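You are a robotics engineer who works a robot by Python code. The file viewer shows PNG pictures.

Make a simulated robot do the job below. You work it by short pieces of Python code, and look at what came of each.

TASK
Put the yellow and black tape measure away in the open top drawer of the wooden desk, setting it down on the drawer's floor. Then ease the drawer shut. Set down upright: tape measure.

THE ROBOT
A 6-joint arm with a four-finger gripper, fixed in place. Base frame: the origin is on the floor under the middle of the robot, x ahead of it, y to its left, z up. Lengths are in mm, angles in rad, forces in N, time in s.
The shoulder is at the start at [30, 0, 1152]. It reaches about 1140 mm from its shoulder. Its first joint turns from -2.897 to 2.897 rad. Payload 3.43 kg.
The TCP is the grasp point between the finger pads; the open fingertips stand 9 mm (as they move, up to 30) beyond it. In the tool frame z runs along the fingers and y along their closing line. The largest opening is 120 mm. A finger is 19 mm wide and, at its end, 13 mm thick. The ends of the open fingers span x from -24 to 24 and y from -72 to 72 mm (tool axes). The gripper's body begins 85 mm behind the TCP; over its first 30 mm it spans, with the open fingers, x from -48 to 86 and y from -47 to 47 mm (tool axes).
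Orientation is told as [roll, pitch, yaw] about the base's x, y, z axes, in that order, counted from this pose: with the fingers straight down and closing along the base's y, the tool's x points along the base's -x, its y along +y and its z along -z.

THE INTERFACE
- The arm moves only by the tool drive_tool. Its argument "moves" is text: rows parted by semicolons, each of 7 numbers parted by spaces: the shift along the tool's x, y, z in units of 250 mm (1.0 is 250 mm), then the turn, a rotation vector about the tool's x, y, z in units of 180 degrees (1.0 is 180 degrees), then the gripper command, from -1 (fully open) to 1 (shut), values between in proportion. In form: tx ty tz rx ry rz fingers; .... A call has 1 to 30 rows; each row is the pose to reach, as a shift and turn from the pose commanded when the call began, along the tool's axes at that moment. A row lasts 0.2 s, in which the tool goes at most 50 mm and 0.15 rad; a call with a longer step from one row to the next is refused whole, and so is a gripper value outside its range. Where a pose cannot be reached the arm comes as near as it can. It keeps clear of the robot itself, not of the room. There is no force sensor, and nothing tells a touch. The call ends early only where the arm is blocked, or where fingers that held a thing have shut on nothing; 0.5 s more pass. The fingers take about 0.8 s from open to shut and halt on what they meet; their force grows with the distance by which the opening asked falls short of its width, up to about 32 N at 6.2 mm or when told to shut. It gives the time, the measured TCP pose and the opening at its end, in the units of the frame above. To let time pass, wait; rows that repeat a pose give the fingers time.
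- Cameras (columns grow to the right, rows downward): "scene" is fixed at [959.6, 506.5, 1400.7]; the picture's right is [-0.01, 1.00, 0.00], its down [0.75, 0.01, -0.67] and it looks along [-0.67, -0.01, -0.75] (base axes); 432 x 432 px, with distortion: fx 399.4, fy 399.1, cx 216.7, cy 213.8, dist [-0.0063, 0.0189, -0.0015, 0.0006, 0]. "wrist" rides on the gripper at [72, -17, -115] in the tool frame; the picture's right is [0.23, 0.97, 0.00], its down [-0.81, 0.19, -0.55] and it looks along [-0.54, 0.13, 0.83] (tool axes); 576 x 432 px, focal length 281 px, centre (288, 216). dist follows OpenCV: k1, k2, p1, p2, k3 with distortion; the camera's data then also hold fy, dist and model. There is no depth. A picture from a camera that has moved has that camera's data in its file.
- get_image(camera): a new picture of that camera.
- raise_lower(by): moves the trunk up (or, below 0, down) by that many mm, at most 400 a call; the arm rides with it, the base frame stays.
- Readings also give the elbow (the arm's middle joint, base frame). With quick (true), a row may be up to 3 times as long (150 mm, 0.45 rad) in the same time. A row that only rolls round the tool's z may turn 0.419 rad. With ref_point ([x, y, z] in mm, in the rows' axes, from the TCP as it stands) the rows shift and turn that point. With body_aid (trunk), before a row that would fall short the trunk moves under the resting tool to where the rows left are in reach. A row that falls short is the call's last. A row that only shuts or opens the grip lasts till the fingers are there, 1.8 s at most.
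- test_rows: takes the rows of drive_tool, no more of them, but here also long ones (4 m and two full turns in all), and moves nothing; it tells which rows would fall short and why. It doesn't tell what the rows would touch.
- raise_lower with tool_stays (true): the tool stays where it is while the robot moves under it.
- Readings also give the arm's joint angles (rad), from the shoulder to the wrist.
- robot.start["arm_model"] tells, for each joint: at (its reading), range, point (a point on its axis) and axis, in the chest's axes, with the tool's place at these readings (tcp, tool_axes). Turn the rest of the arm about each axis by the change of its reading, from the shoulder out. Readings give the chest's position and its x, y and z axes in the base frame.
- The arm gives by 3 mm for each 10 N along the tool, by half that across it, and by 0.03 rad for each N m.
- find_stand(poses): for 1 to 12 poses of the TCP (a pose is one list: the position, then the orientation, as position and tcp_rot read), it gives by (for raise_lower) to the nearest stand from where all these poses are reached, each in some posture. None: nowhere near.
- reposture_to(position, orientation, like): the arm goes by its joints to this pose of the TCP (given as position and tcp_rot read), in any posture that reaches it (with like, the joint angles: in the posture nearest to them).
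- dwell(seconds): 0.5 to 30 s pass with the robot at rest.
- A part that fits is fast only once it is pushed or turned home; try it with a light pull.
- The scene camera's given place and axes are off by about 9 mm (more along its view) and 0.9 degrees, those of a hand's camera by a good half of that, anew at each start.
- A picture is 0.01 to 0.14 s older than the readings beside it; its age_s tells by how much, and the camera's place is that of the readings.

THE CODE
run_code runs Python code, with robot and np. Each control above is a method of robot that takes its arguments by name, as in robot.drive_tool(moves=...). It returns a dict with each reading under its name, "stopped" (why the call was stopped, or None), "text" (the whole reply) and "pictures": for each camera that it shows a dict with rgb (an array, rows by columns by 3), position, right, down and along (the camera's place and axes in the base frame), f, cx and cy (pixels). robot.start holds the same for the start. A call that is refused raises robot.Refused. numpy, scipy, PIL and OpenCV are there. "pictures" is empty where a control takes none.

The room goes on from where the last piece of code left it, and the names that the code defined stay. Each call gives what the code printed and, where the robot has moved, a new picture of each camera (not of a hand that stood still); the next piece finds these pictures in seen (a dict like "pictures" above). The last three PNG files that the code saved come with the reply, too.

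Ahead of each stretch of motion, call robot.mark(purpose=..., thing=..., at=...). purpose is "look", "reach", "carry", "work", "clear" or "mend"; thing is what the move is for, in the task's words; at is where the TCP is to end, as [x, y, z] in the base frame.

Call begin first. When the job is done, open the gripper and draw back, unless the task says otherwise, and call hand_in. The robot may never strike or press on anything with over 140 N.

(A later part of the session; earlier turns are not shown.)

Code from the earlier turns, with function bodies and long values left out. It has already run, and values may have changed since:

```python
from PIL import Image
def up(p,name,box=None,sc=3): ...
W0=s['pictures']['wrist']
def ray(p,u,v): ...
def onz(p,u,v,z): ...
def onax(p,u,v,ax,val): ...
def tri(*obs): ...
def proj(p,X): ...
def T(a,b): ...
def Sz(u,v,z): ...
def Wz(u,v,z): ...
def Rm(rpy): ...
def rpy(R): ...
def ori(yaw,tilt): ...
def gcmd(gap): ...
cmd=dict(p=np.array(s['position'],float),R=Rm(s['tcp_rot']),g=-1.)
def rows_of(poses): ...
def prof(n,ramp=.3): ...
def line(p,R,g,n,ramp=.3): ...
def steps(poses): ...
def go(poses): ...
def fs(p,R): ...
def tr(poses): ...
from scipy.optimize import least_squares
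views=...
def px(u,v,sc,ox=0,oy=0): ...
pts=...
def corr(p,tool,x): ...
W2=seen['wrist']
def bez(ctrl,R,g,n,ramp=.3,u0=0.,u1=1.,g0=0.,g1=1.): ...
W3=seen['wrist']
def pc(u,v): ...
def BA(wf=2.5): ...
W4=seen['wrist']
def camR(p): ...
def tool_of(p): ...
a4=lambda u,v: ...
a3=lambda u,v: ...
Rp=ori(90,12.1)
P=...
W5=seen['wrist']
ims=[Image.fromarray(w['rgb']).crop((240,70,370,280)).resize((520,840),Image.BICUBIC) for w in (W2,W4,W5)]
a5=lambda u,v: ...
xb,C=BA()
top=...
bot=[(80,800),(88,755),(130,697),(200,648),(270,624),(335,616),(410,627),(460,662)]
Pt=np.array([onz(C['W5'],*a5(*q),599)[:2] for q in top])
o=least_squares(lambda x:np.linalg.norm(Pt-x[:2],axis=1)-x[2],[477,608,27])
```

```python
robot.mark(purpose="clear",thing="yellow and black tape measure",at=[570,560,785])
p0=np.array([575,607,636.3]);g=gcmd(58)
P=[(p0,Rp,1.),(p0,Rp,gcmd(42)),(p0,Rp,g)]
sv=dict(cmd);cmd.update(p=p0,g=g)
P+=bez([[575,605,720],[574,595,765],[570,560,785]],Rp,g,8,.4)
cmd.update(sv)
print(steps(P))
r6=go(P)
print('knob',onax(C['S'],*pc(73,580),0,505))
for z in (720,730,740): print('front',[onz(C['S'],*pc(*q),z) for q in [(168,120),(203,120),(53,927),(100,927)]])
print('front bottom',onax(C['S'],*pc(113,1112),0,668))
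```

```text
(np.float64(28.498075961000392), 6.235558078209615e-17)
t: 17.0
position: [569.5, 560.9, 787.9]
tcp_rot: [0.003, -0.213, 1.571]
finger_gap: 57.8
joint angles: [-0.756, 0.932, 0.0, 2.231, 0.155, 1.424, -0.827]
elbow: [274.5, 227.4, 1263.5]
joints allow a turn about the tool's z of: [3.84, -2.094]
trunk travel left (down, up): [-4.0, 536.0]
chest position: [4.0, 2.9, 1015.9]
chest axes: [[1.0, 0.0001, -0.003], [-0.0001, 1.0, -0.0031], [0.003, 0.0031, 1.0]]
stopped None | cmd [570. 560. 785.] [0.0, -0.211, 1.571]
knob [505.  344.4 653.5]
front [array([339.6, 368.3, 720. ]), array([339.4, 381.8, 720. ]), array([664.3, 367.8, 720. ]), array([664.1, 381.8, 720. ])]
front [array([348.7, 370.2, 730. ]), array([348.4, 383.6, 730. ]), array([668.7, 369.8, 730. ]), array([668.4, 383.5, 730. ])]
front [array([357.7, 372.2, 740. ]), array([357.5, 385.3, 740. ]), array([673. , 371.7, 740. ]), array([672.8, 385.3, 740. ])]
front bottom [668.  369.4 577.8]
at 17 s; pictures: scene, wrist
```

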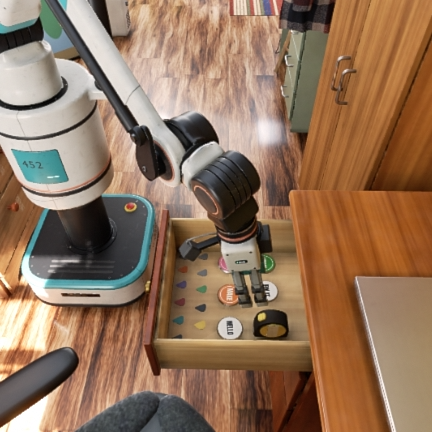

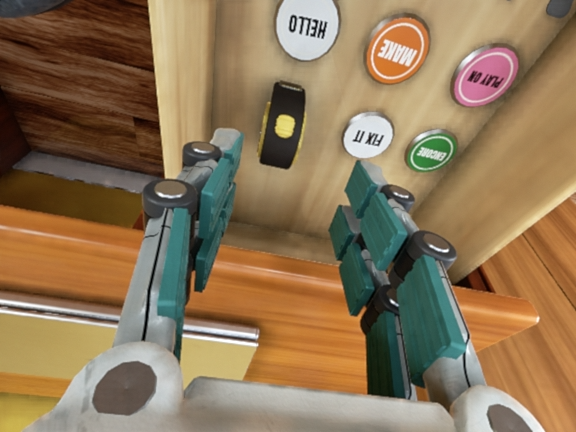

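```python
S6=seen['scene'];W6=seen['wrist'];C['W6']=corr(W6,tool_of(W6),xb)
Rq=ori(90,25)
P=bez([[550,400,805],[525,285,830],[525,316,713]],Rq,1.,13,.3,g1=.7)
print(steps(P))
for p,R,g in P: print(p,'tips',p+R@[-24,0,30],p+R@[24,0,30])
print(tr(P+[([525,y,713],Rq,1.) for y in (400,500,600,650)]))
for z in (600,650,700): print('armrest',onz(C['S'],*px(236,1075,3),z),onz(C['S'],*px(205,1042,3),z))
up(W0,'a.png',(230,110,320,290),6)
up(S6,'b.png',(250,340,340,432),10)
```

```text
(np.float64(31.249690373456982), 0.03300171507909975)
[569.2 553.8 785.8] tips [569.2 583.6 761.5] [569.2 536.7 751.4]
[567.  536.4 788. ] tips [567.  566.2 763.8] [567.  519.3 753.6]
[563.5 510.4 791.4] tips [563.5 540.5 767.5] [563.5 493.8 756.8]
[559.1 480.1 795.2] tips [559.1 510.7 772. ] [559.1 464.2 760.3]
[554.4 449.4 798.7] tips [554.4 480.7 776.4] [554.4 434.5 763.3]
[549.4 418.7 801.2] tips [549.4 450.6 779.9] [549.4 404.9 765.4]
[544.1 387.9 801.9] tips [544.1 420.6 781.6] [544.1 375.3 765.6]
[538.2 357.4 798.9] tips [538.2 390.7 779.7] [538.2 345.9 762.2]
[532.  329.2 787.6] tips [532.  363.  769.3] [532.  318.8 750.6]
[527.2 312.7 762.7] tips [527.2 346.9 745.2] [527.2 303.1 725.5]
[525.4 311.5 736.5] tips [525.4 345.9 719.4] [525.4 302.3 699.2]
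[525.  314.5 719.1] tips [525.  348.9 702. ] [525.  305.4 681.7]
[525. 316. 713.] tips [525.  350.4 696. ] [525.  306.9 675.7]
every row is in reach
armrest [644. 215. 600.] [621.1 187.8 600. ]
armrest [663.7 232.8 650. ] [642.2 207.2 650. ]
armrest [683.3 250.5 700. ] [663.3 226.7 700. ]
at 17 s; pictures: scene, wrist, a.png, b.png
```

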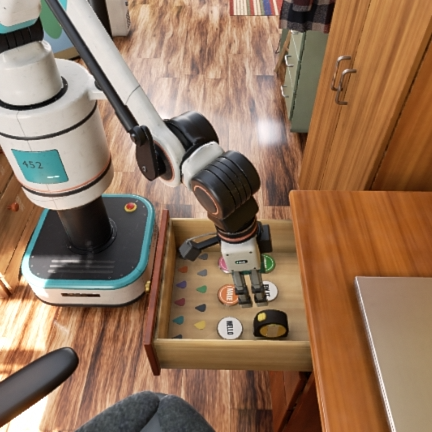

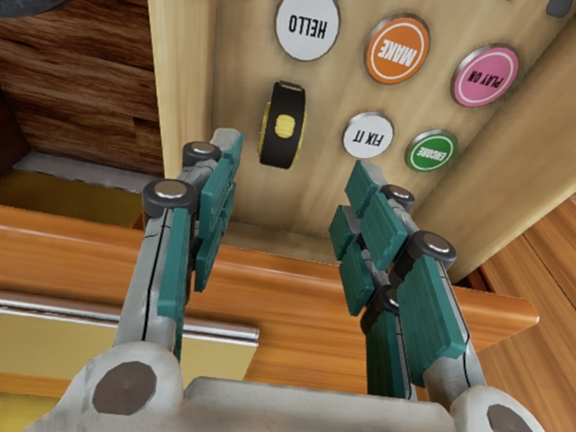

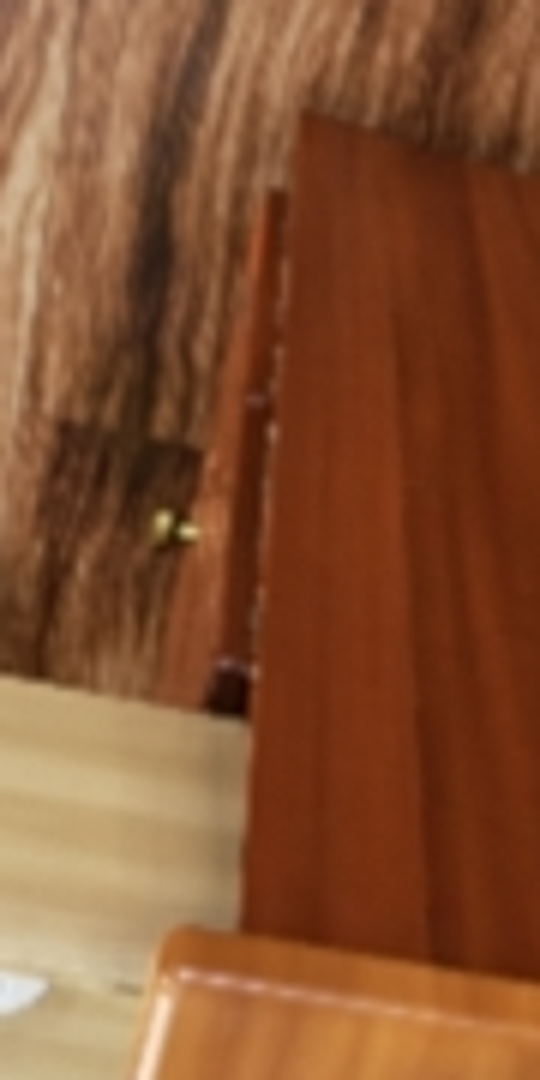

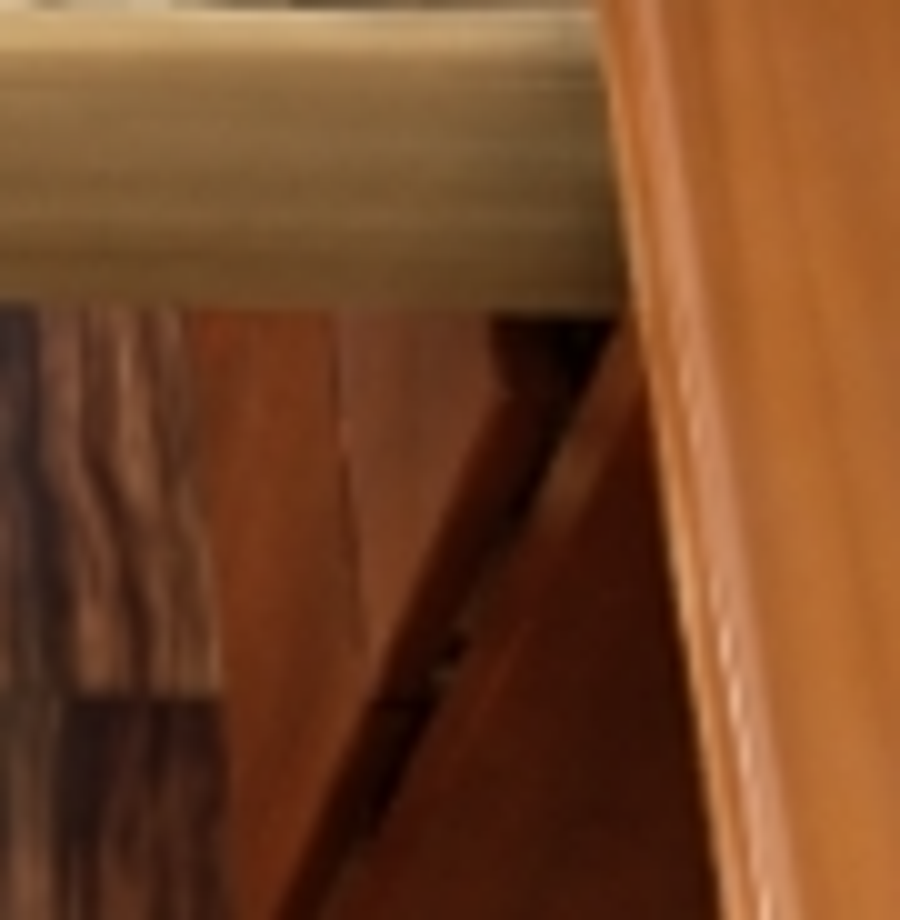

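```python
print('lower fronts',onax(C['W0'],*px(217,665,6,230,110),0,348),onax(C['W0'],*px(247,400,6,230,110),0,348),onax(C['W0'],*px(242,900,6,230,110),0,322),onax(C['S'],*px(503,395,10,250,340),0,668),onax(C['S'],*px(368,700,10,250,340),0,668))
robot.mark(purpose="reach",thing="top drawer of the wooden desk",at=[525,316,713])
r7=go(P)
```

```text
lower fronts [348.  669.5 571.3] [348.  669.2 367.3] [322.  680.8 712.5] [668.  670.2 567.1] [668.  670.5 355. ]
t: 19.8
position: [523.2, 316.8, 713.4]
tcp_rot: [0.0, -0.436, 1.573]
finger_gap: 0.0
joint angles: [-0.41, 0.829, 0.0, 2.803, 0.405, 1.398, -1.199]
elbow: [314.7, 120.7, 1298.6]
joints allow a turn about the tool's z of: [4.189, -1.745]
trunk travel left (down, up): [-4.0, 536.0]
chest position: [2.1, 0.7, 1016.3]
chest axes: [[1.0, -0.0001, -0.0031], [0.0001, 1.0, -0.0019], [0.0031, 0.0019, 1.0]]
stopped None | cmd [525. 316. 713.] [0.0, -0.436, 1.571]
at 20 s; pictures: scene, wrist
```

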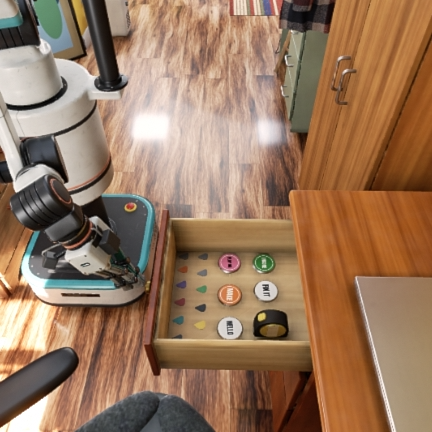

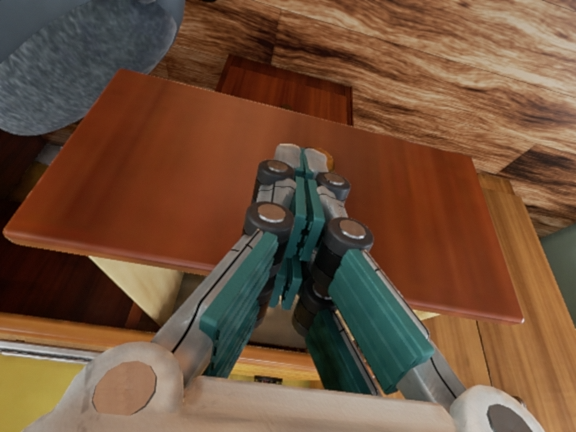

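```python
S7=seen['scene'];W7=seen['wrist'];C['W7']=corr(W7,tool_of(W7),xb)
print('panel corners',tri((C['W7'],2.5,233),(C['S'],*pc(53,927))),tri((C['W7'],524,320),(C['S'],*pc(168,120))),tri((C['W7'],120,68),(C['S'],*pc(113,1112))))
tipo=np.array([-24,0,29.])
c0=cmd['p']+cmd['R']@tipo;print(c0)
def push_pose(y,tilt):
    R=ori(90,tilt);return (np.array([c0[0],y,c0[2]])-R@tipo,R,1.)
P=[]
for u in prof(30,.33):
    w=np.clip((u-.1)/.7,0,1);w=w*w*(3-2*w)
    P.append(push_pose(c0[1]+(662-c0[1])*u,25+10*w))
t=tr(P);print(steps(P),t,P[-1][0])
if t.startswith('every'):
    robot.mark(purpose="work",thing="top drawer of the wooden desk",at=[float(v) for v in push_pose(670,35)[0].round()])
    r8=go(P)
```

```text
panel corners (array([666.2, 369.6, 726.1]), [1.0, 1.0]) (array([345.1, 369.8, 725.1]), [0.7, 0.7]) (array([666.4, 369.9, 575.7]), [1.2, 1.2])
[525.  350.  696.9]
(np.float64(13.595526648532836), 0.016335622499681582) every row is in reach [525.  625.7 706.8]
t: 26.2
position: [524.5, 624.4, 709.7]
tcp_rot: [0.0, -0.61, 1.57]
finger_gap: 0.0
joint angles: [-0.777, 1.056, 0.0, 2.51, 0.463, 1.154, -0.894]
elbow: [288.5, 252.3, 1221.5]
joints allow a turn about the tool's z of: [3.84, -2.094]
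trunk travel left (down, up): [-4.0, 536.0]
chest position: [3.5, 2.5, 1016.3]
chest axes: [[1.0, 0.0001, -0.0028], [-0.0001, 1.0, -0.0027], [0.0028, 0.0027, 1.0]]
stopped None | cmd [525.  625.7 706.8] [0.0, -0.611, 1.571]
at 26 s; pictures: scene, wrist
```

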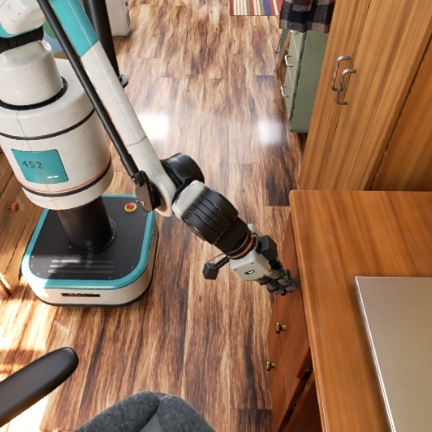

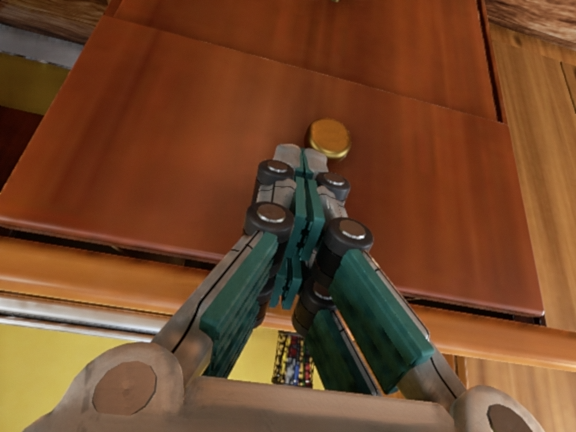

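```python
S8=seen['scene'];W8=seen['wrist'];C['W8']=corr(W8,tool_of(W8),xb);print(tool_of(W8)[0])
up(W8,'a.png',(70,0,170,70),10)
up(W8,'b.png',(460,85,540,155),10)
up(S8,'c.png',(250,340,340,432),10)
```

```text
[523.4 625.3 709.7]
at 26 s; pictures: a.png, b.png, c.png
```

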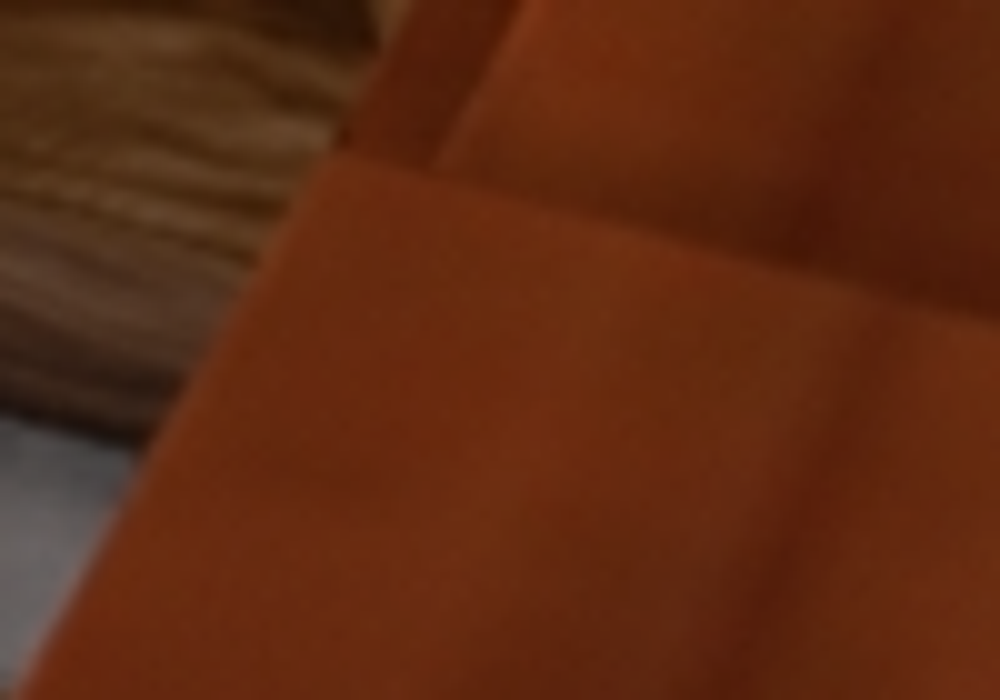

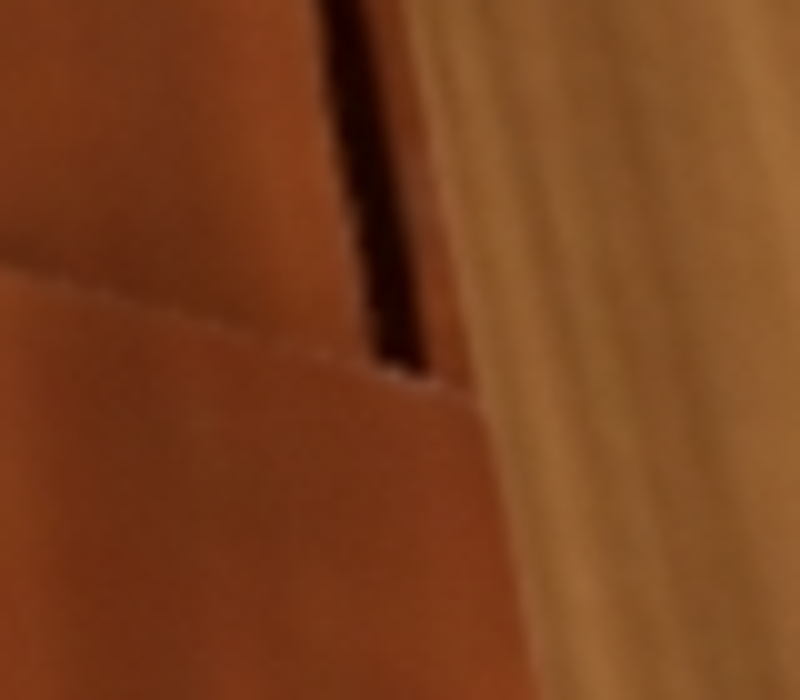

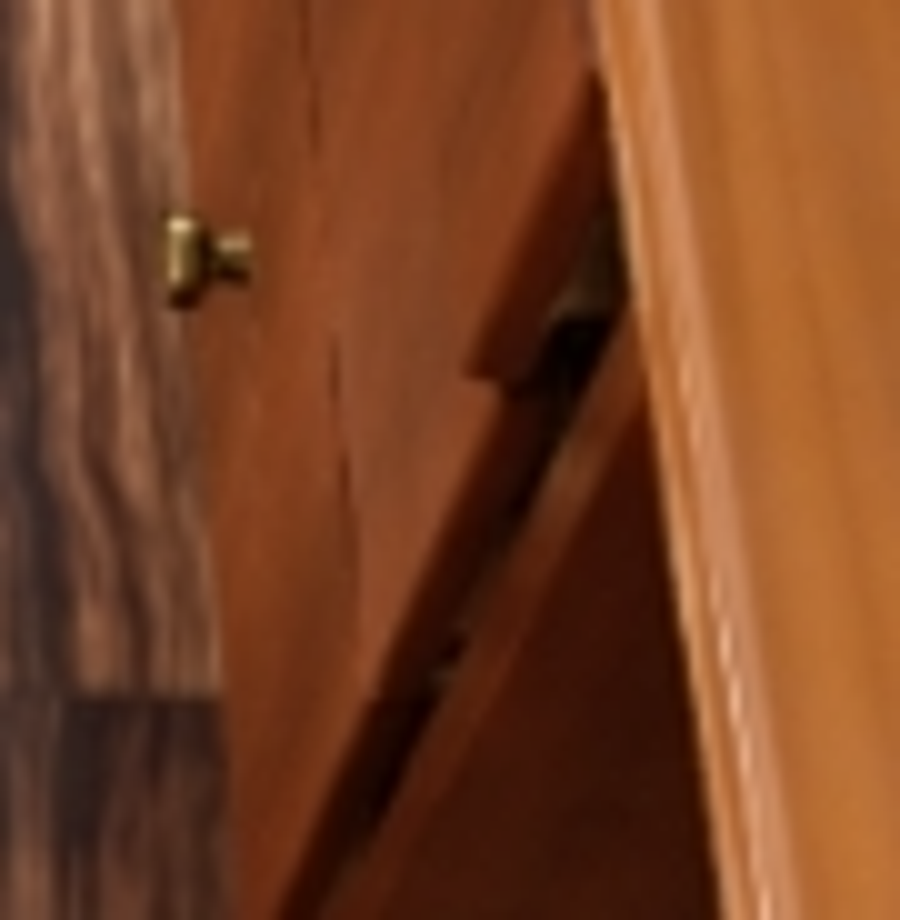

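```python
print('left',onax(C['W8'],*px(333,148,10,70,0),0,666),onax(C['W8'],*px(432,170,10,70,0),0,666))
print('right',onax(C['W8'],*px(485,402,10,460,85),0,346),onax(C['W8'],*px(372,366,10,460,85),0,346))
print('scene',onax(C['S'],*px(467,377,10,250,340),0,666),onax(C['S'],*px(505,393,10,250,340),0,666))
```

```text
left [666.  661.5 577.8] [666.  669.8 567.8]
right [346.  661.9 576.8] [346.  671.  565.7]
scene [666.  662.4 571.4] [666.  671.6 562.5]
at 26 s; pictures: none, as the robot has not moved
```

```python
robot.mark(purpose="work",thing="top drawer of the wooden desk",at=[525,636,707])
P=[push_pose(662+10.8*u,35) for u in prof(5,.4)]
r9=go(P)
```

```text
t: 27.3
position: [523.9, 633.0, 710.9]
tcp_rot: [0.0, -0.608, 1.57]
finger_gap: 0.0
joint angles: [-0.787, 1.066, 0.0, 2.494, 0.457, 1.152, -0.883]
elbow: [284.9, 257.6, 1218.9]
joints allow a turn about the tool's z of: [3.84, -2.094]
trunk travel left (down, up): [-4.0, 536.0]
chest position: [3.5, 2.0, 1016.3]
chest axes: [[1.0, -0.0002, -0.0027], [0.0002, 1.0, -0.0022], [0.0027, 0.0022, 1.0]]
stopped None | cmd [525.  636.5 706.8] [0.0, -0.611, 1.571]
at 27 s; pictures: scene, wrist
```

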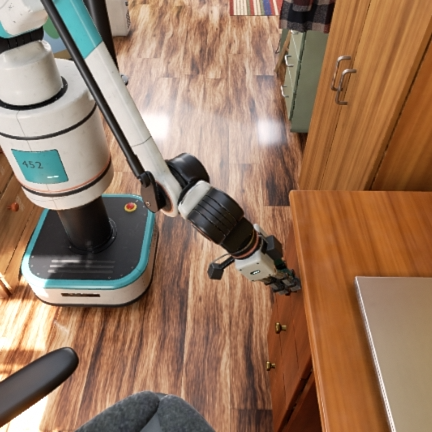

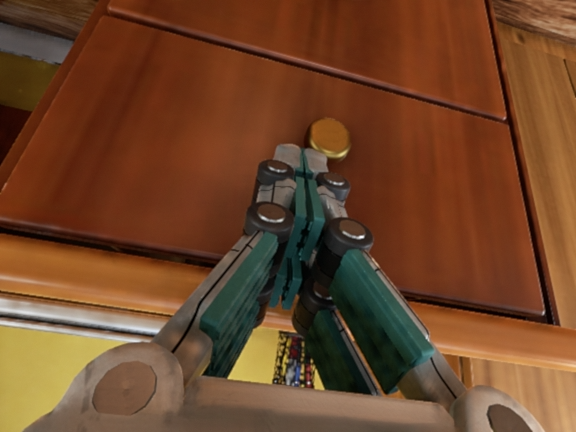

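```python
S9=seen['scene'];W9=seen['wrist'];C['W9']=corr(W9,tool_of(W9),xb);print(tool_of(W9)[0])
up(W9,'a.png',(70,0,170,70),10)
up(W9,'b.png',(460,85,540,155),10)
up(S9,'c.png',(250,340,340,432),10)
```

```text
[523.6 633.4 710.6]
at 27 s; pictures: a.png, b.png, c.png
```

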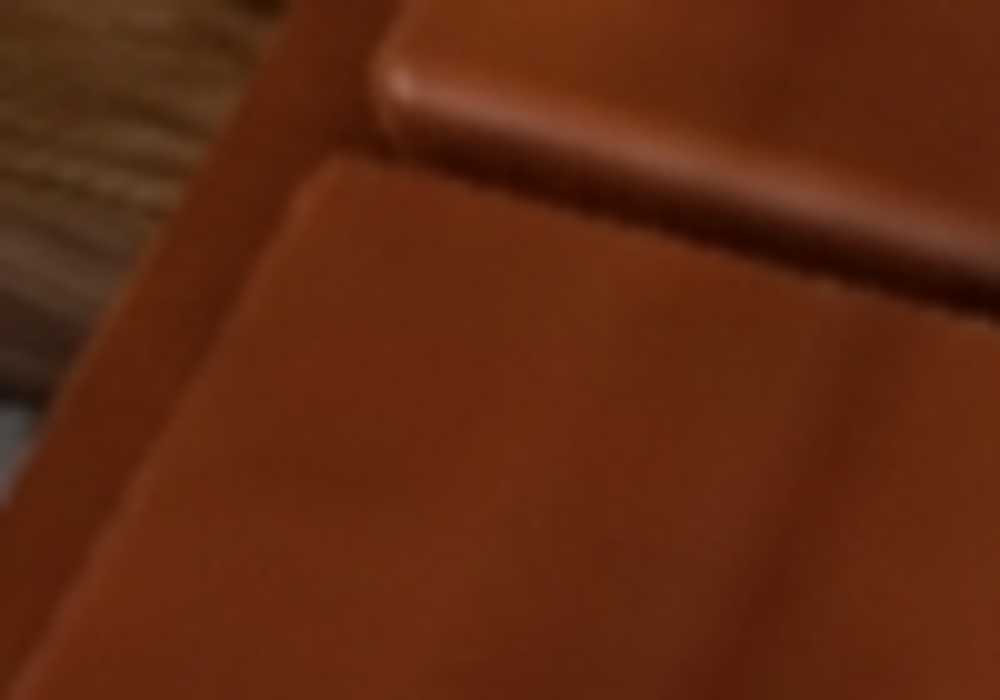

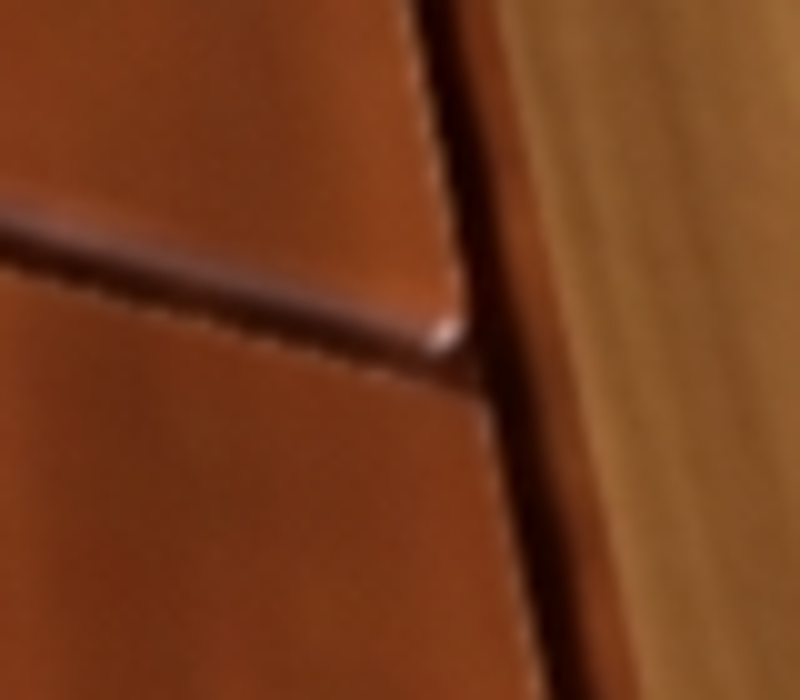

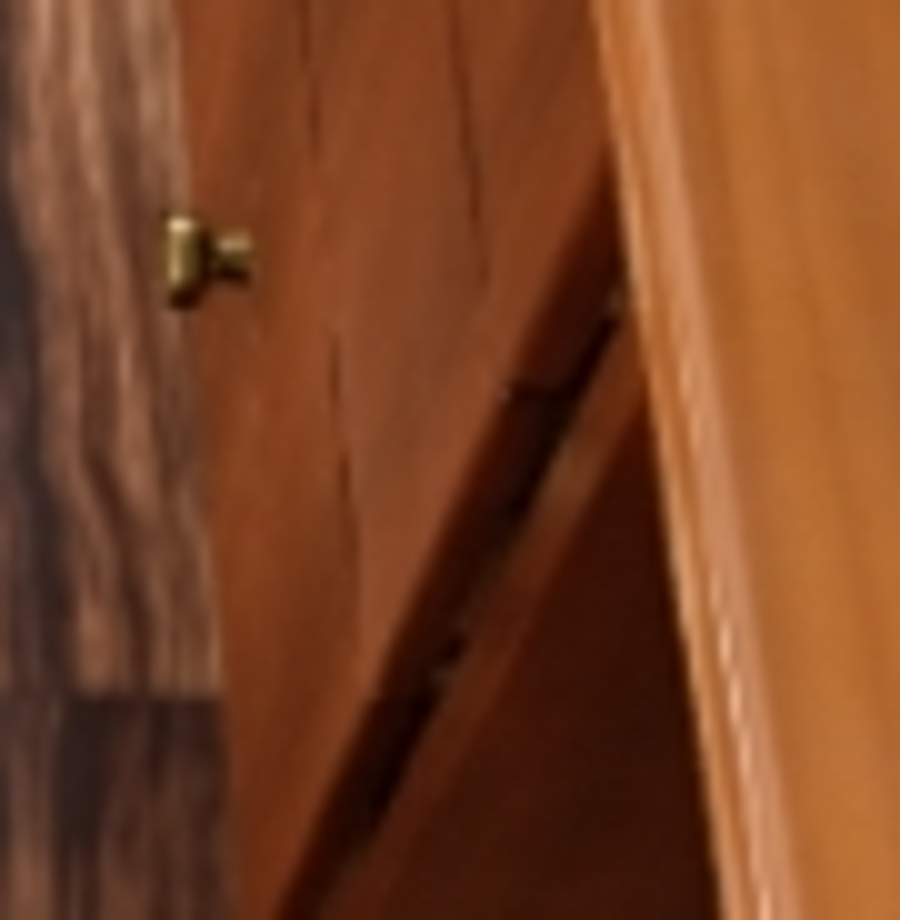

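```python
robot.mark(purpose="clear",thing="top drawer of the wooden desk",at=[525,510,790])
P=bez([[525,575,715],[525,510,790]],cmd['R'],-1.,9,.4,g0=.15)
r10=go(P)
```

```text
t: 29.6
position: [524.1, 510.3, 793.0]
tcp_rot: [0.0, -0.611, 1.568]
finger_gap: 119.2
joint angles: [-0.644, 0.787, 0.0, 2.534, 0.511, 1.215, -1.019]
elbow: [265.6, 176.3, 1311.2]
joints allow a turn about the tool's z of: [4.014, -1.92]
trunk travel left (down, up): [-4.0, 536.0]
chest position: [3.6, 2.5, 1016.3]
chest axes: [[1.0, 0.0, -0.0029], [0.0, 1.0, -0.0026], [0.0029, 0.0026, 1.0]]
stopped None | cmd [525. 510. 790.] [-0.0, -0.611, 1.571]
at 30 s; pictures: scene, wrist
```

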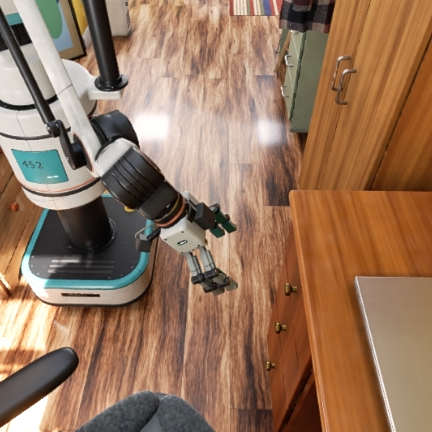

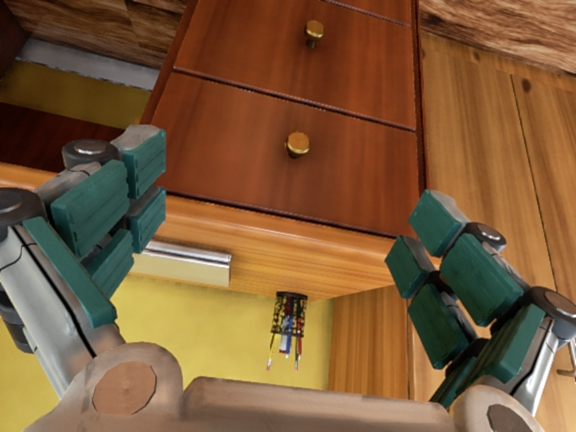

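Request:
hand_in()

```text
Handed in.
```

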